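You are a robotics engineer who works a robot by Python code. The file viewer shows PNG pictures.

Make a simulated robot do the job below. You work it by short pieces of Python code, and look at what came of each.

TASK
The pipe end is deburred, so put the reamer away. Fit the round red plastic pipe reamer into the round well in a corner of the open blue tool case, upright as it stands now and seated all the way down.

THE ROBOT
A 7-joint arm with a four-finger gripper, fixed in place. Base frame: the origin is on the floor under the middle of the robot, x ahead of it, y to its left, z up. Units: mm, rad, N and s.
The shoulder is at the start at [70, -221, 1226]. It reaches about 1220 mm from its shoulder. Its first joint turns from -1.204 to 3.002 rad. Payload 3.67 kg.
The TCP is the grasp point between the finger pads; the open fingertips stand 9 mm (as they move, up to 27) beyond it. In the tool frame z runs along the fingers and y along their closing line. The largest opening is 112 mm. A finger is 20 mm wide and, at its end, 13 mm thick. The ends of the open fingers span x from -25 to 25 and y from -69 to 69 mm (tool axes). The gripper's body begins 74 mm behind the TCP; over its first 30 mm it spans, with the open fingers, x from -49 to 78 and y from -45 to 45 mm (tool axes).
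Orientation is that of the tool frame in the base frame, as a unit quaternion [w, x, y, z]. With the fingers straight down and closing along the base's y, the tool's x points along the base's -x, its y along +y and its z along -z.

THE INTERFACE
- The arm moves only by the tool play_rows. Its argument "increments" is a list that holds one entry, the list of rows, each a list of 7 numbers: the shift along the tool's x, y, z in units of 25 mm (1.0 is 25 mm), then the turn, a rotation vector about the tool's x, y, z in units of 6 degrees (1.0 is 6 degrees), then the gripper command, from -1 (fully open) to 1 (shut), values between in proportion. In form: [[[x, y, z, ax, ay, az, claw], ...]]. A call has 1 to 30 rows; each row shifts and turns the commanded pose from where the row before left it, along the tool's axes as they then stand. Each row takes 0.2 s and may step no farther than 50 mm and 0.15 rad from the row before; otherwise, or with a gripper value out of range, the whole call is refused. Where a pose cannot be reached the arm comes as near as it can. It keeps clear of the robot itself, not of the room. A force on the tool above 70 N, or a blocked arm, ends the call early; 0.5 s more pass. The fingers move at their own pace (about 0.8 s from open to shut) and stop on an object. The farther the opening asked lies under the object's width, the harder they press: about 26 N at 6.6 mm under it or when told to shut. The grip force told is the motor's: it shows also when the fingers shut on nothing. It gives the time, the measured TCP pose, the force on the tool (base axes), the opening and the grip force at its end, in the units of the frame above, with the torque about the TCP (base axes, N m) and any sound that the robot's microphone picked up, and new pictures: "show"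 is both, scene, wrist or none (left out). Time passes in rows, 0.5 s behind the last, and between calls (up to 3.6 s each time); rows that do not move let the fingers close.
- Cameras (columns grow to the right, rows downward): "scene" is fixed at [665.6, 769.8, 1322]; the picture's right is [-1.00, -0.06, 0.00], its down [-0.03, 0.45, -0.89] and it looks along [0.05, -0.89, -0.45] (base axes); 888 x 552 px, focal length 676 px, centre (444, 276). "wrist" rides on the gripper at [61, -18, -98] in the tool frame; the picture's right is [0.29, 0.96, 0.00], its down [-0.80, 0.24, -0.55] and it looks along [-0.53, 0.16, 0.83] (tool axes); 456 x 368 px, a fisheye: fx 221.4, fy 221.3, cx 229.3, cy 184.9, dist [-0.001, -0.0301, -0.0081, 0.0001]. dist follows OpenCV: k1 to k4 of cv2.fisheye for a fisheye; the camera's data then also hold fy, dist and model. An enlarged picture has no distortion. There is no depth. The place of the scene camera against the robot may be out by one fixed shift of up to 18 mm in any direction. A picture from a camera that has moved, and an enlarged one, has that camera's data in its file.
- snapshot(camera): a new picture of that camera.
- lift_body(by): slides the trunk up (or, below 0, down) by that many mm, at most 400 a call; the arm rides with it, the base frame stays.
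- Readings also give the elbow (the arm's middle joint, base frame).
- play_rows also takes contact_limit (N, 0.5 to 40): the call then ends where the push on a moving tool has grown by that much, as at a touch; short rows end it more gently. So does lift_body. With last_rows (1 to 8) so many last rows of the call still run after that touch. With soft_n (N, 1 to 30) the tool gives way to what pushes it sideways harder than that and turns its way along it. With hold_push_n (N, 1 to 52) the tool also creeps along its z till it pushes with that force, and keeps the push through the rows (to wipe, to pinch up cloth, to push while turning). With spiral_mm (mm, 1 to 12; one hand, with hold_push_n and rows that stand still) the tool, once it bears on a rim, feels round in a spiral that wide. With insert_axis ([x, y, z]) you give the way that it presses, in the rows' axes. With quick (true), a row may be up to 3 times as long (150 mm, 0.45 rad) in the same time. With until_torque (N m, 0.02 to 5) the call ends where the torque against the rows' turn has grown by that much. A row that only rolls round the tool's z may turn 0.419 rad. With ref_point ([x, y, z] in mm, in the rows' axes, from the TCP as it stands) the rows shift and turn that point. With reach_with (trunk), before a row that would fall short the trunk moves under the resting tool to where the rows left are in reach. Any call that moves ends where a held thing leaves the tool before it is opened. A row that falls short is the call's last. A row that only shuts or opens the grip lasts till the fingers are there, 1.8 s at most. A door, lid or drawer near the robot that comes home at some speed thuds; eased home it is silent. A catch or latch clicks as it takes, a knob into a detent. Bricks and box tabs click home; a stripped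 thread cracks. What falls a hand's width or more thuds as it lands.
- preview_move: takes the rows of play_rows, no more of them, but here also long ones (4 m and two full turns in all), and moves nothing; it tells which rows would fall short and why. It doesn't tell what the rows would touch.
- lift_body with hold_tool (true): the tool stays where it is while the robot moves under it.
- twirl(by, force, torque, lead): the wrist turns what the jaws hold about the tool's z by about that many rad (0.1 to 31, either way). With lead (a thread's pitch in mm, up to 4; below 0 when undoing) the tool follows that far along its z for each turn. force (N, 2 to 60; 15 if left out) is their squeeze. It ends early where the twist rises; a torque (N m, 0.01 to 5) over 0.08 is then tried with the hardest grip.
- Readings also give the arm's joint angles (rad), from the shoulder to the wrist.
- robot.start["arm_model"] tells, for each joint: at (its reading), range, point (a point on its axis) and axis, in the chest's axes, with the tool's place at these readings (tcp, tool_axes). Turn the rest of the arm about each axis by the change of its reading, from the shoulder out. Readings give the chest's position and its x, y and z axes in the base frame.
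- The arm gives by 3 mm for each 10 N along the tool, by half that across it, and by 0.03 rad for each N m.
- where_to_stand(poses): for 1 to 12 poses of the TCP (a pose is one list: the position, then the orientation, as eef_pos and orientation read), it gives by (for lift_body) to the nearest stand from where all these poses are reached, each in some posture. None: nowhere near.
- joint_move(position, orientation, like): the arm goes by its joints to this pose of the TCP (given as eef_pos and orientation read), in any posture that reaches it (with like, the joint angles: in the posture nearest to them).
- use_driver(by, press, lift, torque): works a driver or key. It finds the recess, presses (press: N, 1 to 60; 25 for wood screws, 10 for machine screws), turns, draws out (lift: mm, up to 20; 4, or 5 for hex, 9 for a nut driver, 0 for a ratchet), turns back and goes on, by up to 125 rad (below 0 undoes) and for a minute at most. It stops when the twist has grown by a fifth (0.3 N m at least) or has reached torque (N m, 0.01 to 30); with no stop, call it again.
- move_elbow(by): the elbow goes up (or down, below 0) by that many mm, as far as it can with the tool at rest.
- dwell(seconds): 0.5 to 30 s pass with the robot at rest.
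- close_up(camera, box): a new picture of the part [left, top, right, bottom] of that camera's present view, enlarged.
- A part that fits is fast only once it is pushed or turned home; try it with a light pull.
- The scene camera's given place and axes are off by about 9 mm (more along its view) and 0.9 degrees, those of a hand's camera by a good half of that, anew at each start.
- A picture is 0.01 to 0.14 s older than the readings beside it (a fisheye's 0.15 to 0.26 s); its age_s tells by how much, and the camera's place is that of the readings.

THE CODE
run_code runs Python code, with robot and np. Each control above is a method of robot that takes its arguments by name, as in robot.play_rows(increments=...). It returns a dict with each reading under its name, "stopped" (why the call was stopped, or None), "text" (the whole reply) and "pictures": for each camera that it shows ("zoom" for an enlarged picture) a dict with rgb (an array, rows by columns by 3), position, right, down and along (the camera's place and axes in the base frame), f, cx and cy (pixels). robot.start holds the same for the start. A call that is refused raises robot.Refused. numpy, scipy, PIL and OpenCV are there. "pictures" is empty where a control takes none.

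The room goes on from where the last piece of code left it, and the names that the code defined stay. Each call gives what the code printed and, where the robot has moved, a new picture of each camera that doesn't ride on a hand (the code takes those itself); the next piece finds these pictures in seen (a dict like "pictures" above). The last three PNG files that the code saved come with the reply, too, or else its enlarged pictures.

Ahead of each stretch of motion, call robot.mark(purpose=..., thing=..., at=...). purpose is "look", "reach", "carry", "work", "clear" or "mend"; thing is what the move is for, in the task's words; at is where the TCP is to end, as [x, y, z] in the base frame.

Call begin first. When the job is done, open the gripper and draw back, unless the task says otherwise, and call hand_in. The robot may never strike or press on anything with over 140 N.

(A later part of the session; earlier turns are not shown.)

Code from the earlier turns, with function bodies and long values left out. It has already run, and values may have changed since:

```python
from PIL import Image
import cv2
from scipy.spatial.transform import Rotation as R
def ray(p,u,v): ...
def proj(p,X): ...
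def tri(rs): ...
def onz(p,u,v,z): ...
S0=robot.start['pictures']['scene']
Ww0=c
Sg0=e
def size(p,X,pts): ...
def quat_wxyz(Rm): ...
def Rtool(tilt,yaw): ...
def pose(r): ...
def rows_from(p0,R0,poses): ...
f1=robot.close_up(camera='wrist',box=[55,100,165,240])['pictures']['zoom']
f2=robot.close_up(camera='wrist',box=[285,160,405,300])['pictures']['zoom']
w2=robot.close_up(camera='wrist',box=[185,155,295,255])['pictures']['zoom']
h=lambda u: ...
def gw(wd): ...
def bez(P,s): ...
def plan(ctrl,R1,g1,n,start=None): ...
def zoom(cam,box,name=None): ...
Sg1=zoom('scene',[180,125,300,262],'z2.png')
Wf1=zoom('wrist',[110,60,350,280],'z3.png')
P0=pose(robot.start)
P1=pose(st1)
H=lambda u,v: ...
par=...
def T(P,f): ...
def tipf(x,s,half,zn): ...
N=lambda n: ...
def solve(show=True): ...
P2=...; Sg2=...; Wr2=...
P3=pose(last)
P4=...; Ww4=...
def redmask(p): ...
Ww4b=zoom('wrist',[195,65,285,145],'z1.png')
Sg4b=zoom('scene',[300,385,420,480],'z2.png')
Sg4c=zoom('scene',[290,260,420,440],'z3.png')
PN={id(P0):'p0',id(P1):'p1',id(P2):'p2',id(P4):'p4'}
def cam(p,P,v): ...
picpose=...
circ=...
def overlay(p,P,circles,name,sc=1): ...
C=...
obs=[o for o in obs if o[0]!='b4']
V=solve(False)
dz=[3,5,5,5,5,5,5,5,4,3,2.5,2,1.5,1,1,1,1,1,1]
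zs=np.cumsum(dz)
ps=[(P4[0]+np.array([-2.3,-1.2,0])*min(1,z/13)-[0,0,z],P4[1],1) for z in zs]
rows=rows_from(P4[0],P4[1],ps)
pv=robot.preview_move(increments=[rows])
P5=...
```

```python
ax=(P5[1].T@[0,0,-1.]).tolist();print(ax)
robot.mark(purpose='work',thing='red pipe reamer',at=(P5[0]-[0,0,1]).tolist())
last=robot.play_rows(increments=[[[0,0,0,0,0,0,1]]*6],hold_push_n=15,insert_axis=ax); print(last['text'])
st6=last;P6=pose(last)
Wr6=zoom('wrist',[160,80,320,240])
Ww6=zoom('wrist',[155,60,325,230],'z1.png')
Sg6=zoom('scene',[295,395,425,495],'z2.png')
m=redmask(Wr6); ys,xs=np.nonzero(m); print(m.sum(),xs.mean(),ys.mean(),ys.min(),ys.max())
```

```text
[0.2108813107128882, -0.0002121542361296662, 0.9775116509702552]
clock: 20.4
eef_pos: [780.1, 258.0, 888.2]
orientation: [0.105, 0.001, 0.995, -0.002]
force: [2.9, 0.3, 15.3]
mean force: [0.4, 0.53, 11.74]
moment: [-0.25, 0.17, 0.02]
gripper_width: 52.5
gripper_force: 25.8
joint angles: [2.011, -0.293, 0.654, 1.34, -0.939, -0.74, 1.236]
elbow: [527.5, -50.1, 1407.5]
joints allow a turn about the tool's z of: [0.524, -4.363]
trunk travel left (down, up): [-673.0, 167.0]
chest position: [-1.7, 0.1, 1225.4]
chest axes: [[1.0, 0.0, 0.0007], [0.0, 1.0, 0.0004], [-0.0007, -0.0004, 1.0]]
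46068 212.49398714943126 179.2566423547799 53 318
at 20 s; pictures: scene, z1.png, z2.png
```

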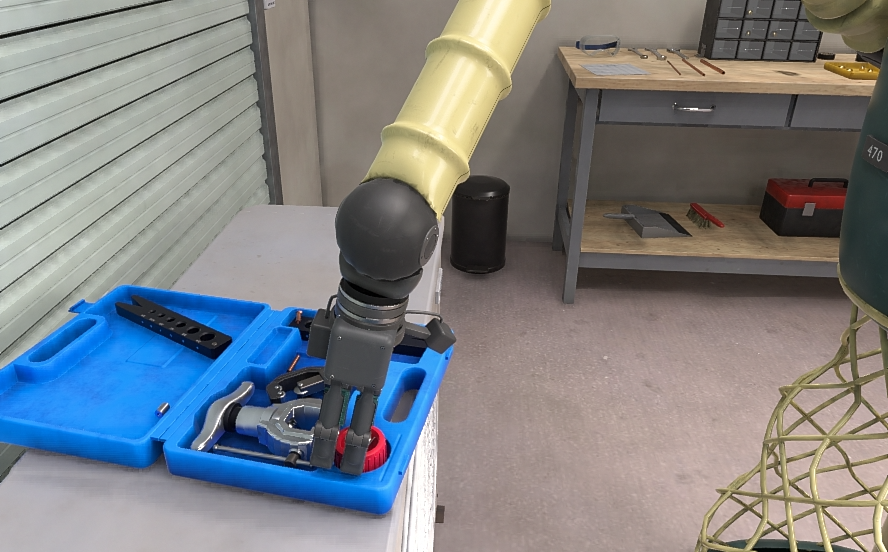

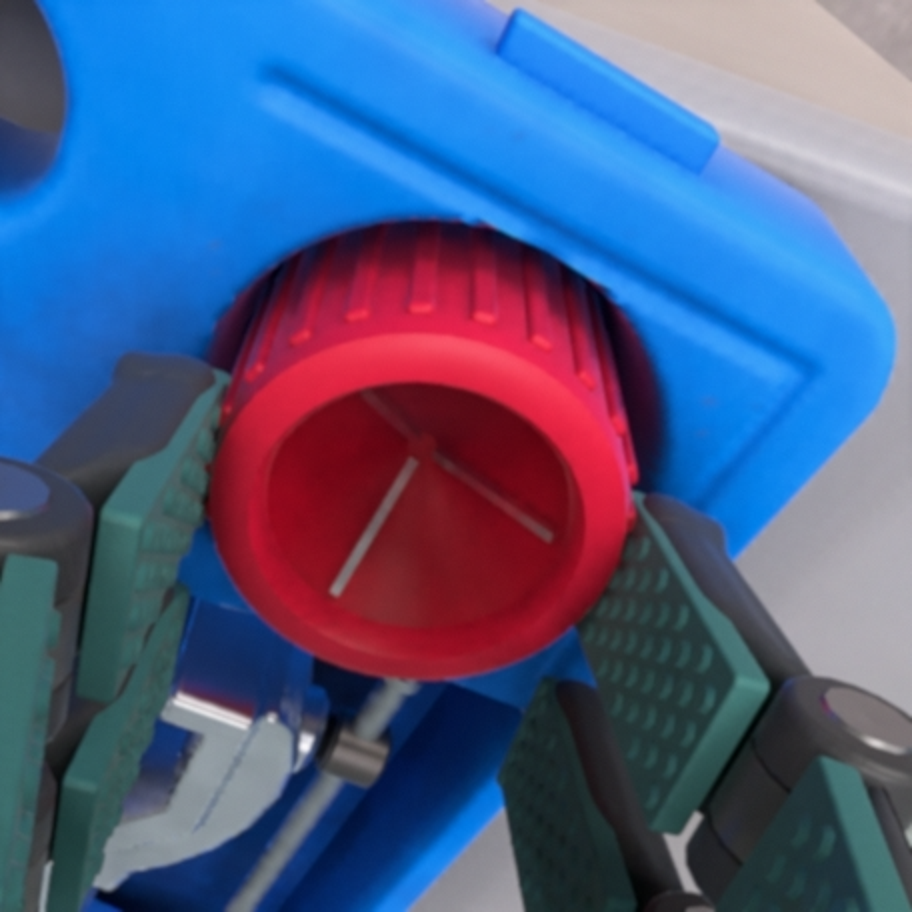

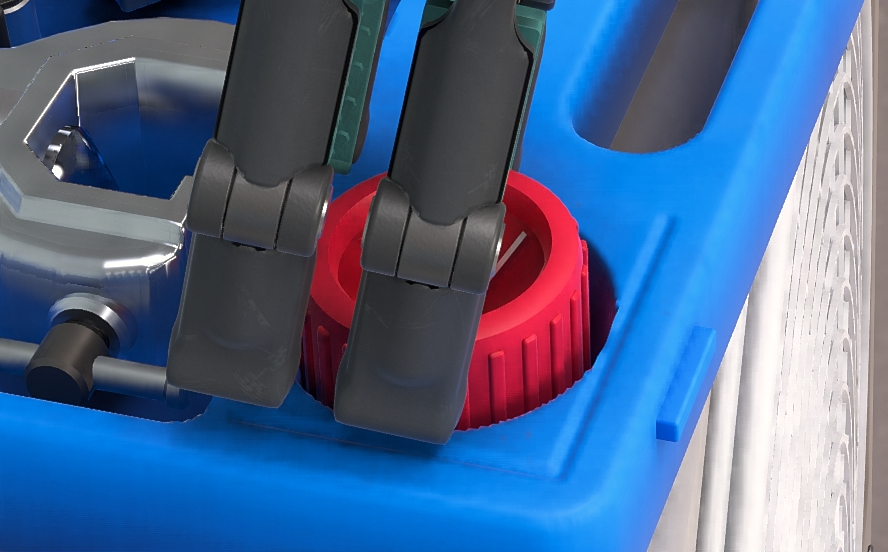

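```python
robot.mark(purpose='clear',thing='red pipe reamer',at=P6[0].tolist())
rows=rows_from(P6[0],P6[1],[(P6[0]+[0,0,2],P6[1],1),(P6[0]+[0,0,3.8],P6[1],1)])
last=robot.play_rows(increments=[rows]); print(last['text'])
P7=pose(last)
Sg7=zoom('scene',[295,395,425,495],'z2.png')
```

```text
clock: 21.1
eef_pos: [779.6, 257.5, 888.3]
orientation: [0.104, 0.001, 0.995, -0.002]
force: [0.6, 2.3, 8.9]
moment: [-0.05, 0.08, -0.01]
gripper_width: 52.5
gripper_force: 26.2
joint angles: [1.991, -0.264, 0.695, 1.346, -1.005, -0.77, 1.269]
elbow: [534.2, -61.4, 1402.6]
joints allow a turn about the tool's z of: [0.873, -4.363]
trunk travel left (down, up): [-673.0, 167.0]
chest position: [-1.0, -1.0, 1224.7]
chest axes: [[1.0, 0.0001, 0.0], [-0.0001, 1.0, 0.0003], [0.0, -0.0003, 1.0]]
at 21 s; pictures: scene, z2.png
```

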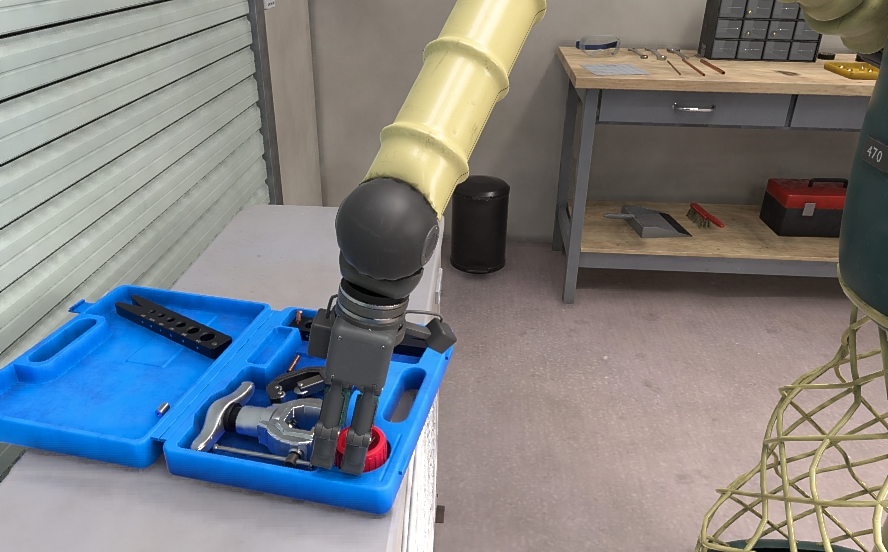

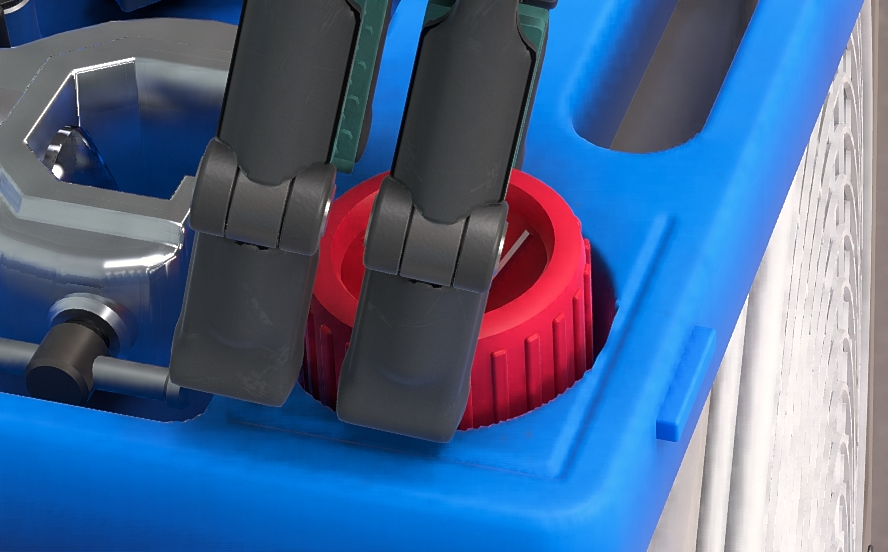

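```python
p,Rm=P7
rows=rows_from(p,Rm,[(p+[0,0,2.4],Rm,1),(p+[0,0,3.2],Rm,1),(p+[0,0,3.2],Rm,gw(70))])
gcmd=gw(70)
end=p+[-25,0,115]
rows+=plan([p+[0,0,60],end],Rm,-1,10,start=(p+[0,0,3.2],Rm))
pv=robot.preview_move(increments=[rows]);print(pv['text'])
if 'every row is in reach' in pv['text']:
    robot.mark(purpose='clear',thing='red pipe reamer',at=end.tolist())
    last=robot.play_rows(increments=[rows]); gcmd=-1; print(last['text'])
    P8=pose(last)
    Ww8=zoom('wrist',[190,55,290,155],'z1.png')
    Sg8=zoom('scene',[295,395,425,495],'z2.png')
```

```text
every row is in reach
clock: 24.1
eef_pos: [755.1, 257.1, 998.3]
orientation: [0.105, 0.002, 0.995, -0.002]
force: [0.0, -0.3, -0.2]
moment: [0.01, 0.0, 0.0]
gripper_width: 112.1
gripper_force: 0.0
joint angles: [2.152, -0.206, 0.789, 1.449, -0.949, -0.853, 1.262]
elbow: [508.9, -89.2, 1479.6]
joints allow a turn about the tool's z of: [1.047, -4.363]
trunk travel left (down, up): [-673.0, 167.0]
chest position: [-0.8, -0.8, 1224.9]
chest axes: [[1.0, 0.0, -0.0001], [0.0, 1.0, 0.0001], [0.0001, -0.0001, 1.0]]
at 24 s; pictures: scene, z1.png, z2.png
```

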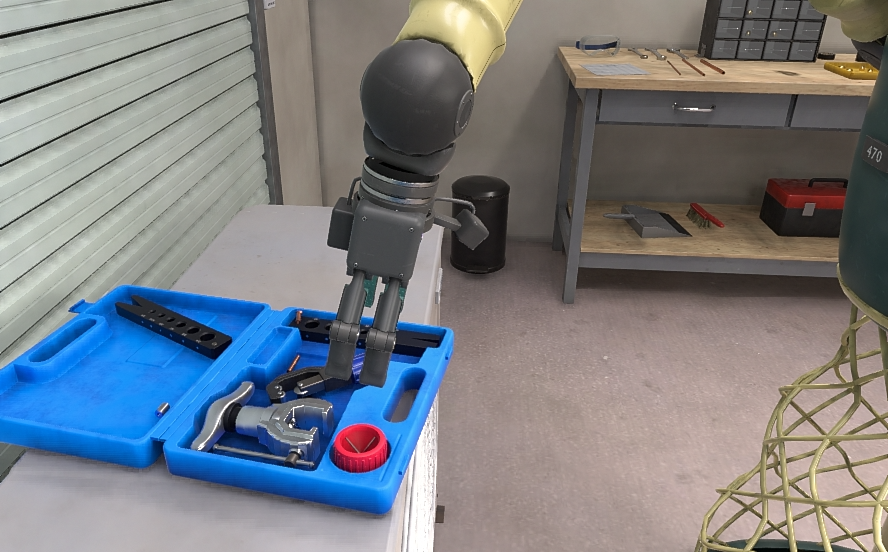

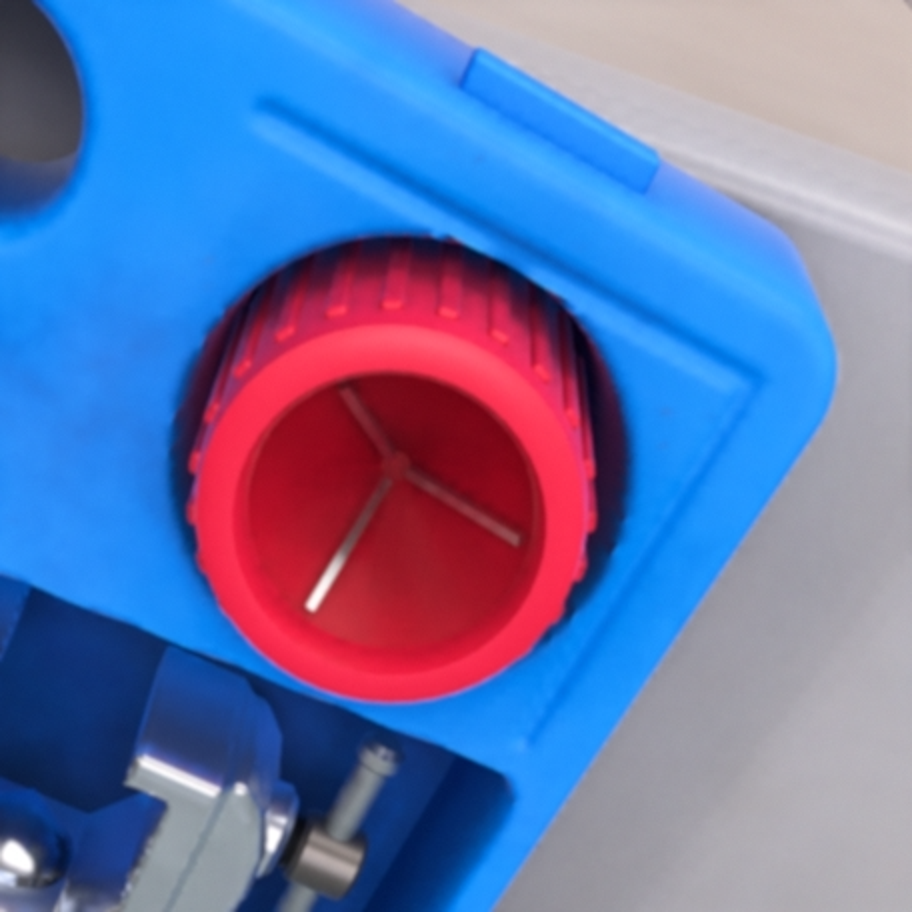

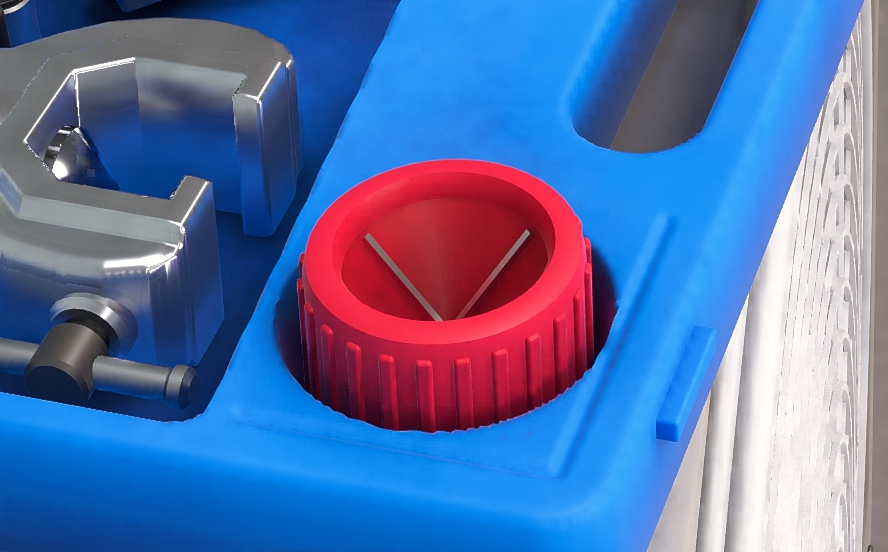

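```python
PN[id(P8)]='p8';par['p8']=([0,0,0],[.8]*3);par['rc8']=([769,257,868],None)
obs+=[('t1',Ww8,P8,H(477,48),N('t1'),.5),('t2',Ww8,P8,H(660,157),N('t2'),.5),('c3',Ww8,P8,H(258,112),N('c3'),1),('c4',Ww8,P8,H(760,380),N('c4'),1),('c5',Ww8,P8,H(378,760),N('c5'),1),('c0',Ww8,P8,H(135,760),N('c0'),1)]
for n,a1,a2 in[('ba',(311,609),(366,236)),('bb',(345,389),(528,232))]:
    par[n]=([770,250,863],None); obs+=[(n,Ww8,P8,H(*a1),N(n),.3),(n,Sg8,None,a2,N(n),.3)]
circ+=[('rin8',Ww8,P8,[H(395,370),H(557,520),H(395,675),H(232,520)],'rc8','rr',.4),('rin8',Sg8,None,[(331,257),(450,172),(555,238),(430,321)],'rc8','rr',.4)]
V=solve(False)
Hh=V['rc'][2]-V['stain'][2]
print('height',Hh,'top',V['rc8'],'foot z',V['rc8'][2]-Hh,'floor',V['wb'],'rim',V['wc'],'table',V['stain'][2],'blade tips',V['ba'],V['bb'])
S9=robot.snapshot(camera='scene')['pictures']['scene']
g=lambda p:cv2.cvtColor(p['rgb'],cv2.COLOR_RGB2GRAY).astype(np.float32)[290:510,20:310]
print('case shift px',cv2.phaseCorrelate(g(S0),g(S9)))
```

```text
height 45.252923824907725 top [768.57987742 257.73228502 868.89436276] foot z 823.6414389373289 floor [769.26628096 257.84099369 822.83884279] rim [768.64752857 257.62413384 853.39609996] table 818.1010079230091 blade tips [784.85957211 250.30170943 863.57519245] [754.86229071 246.84349218 863.33083642]
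case shift px ((-0.042710407659939165, 0.4927073769496104), 1.002232488935965)
at 24 s; pictures: none, as the robot has not moved
```

Request:
hand_in()

```text
Handed in.
```

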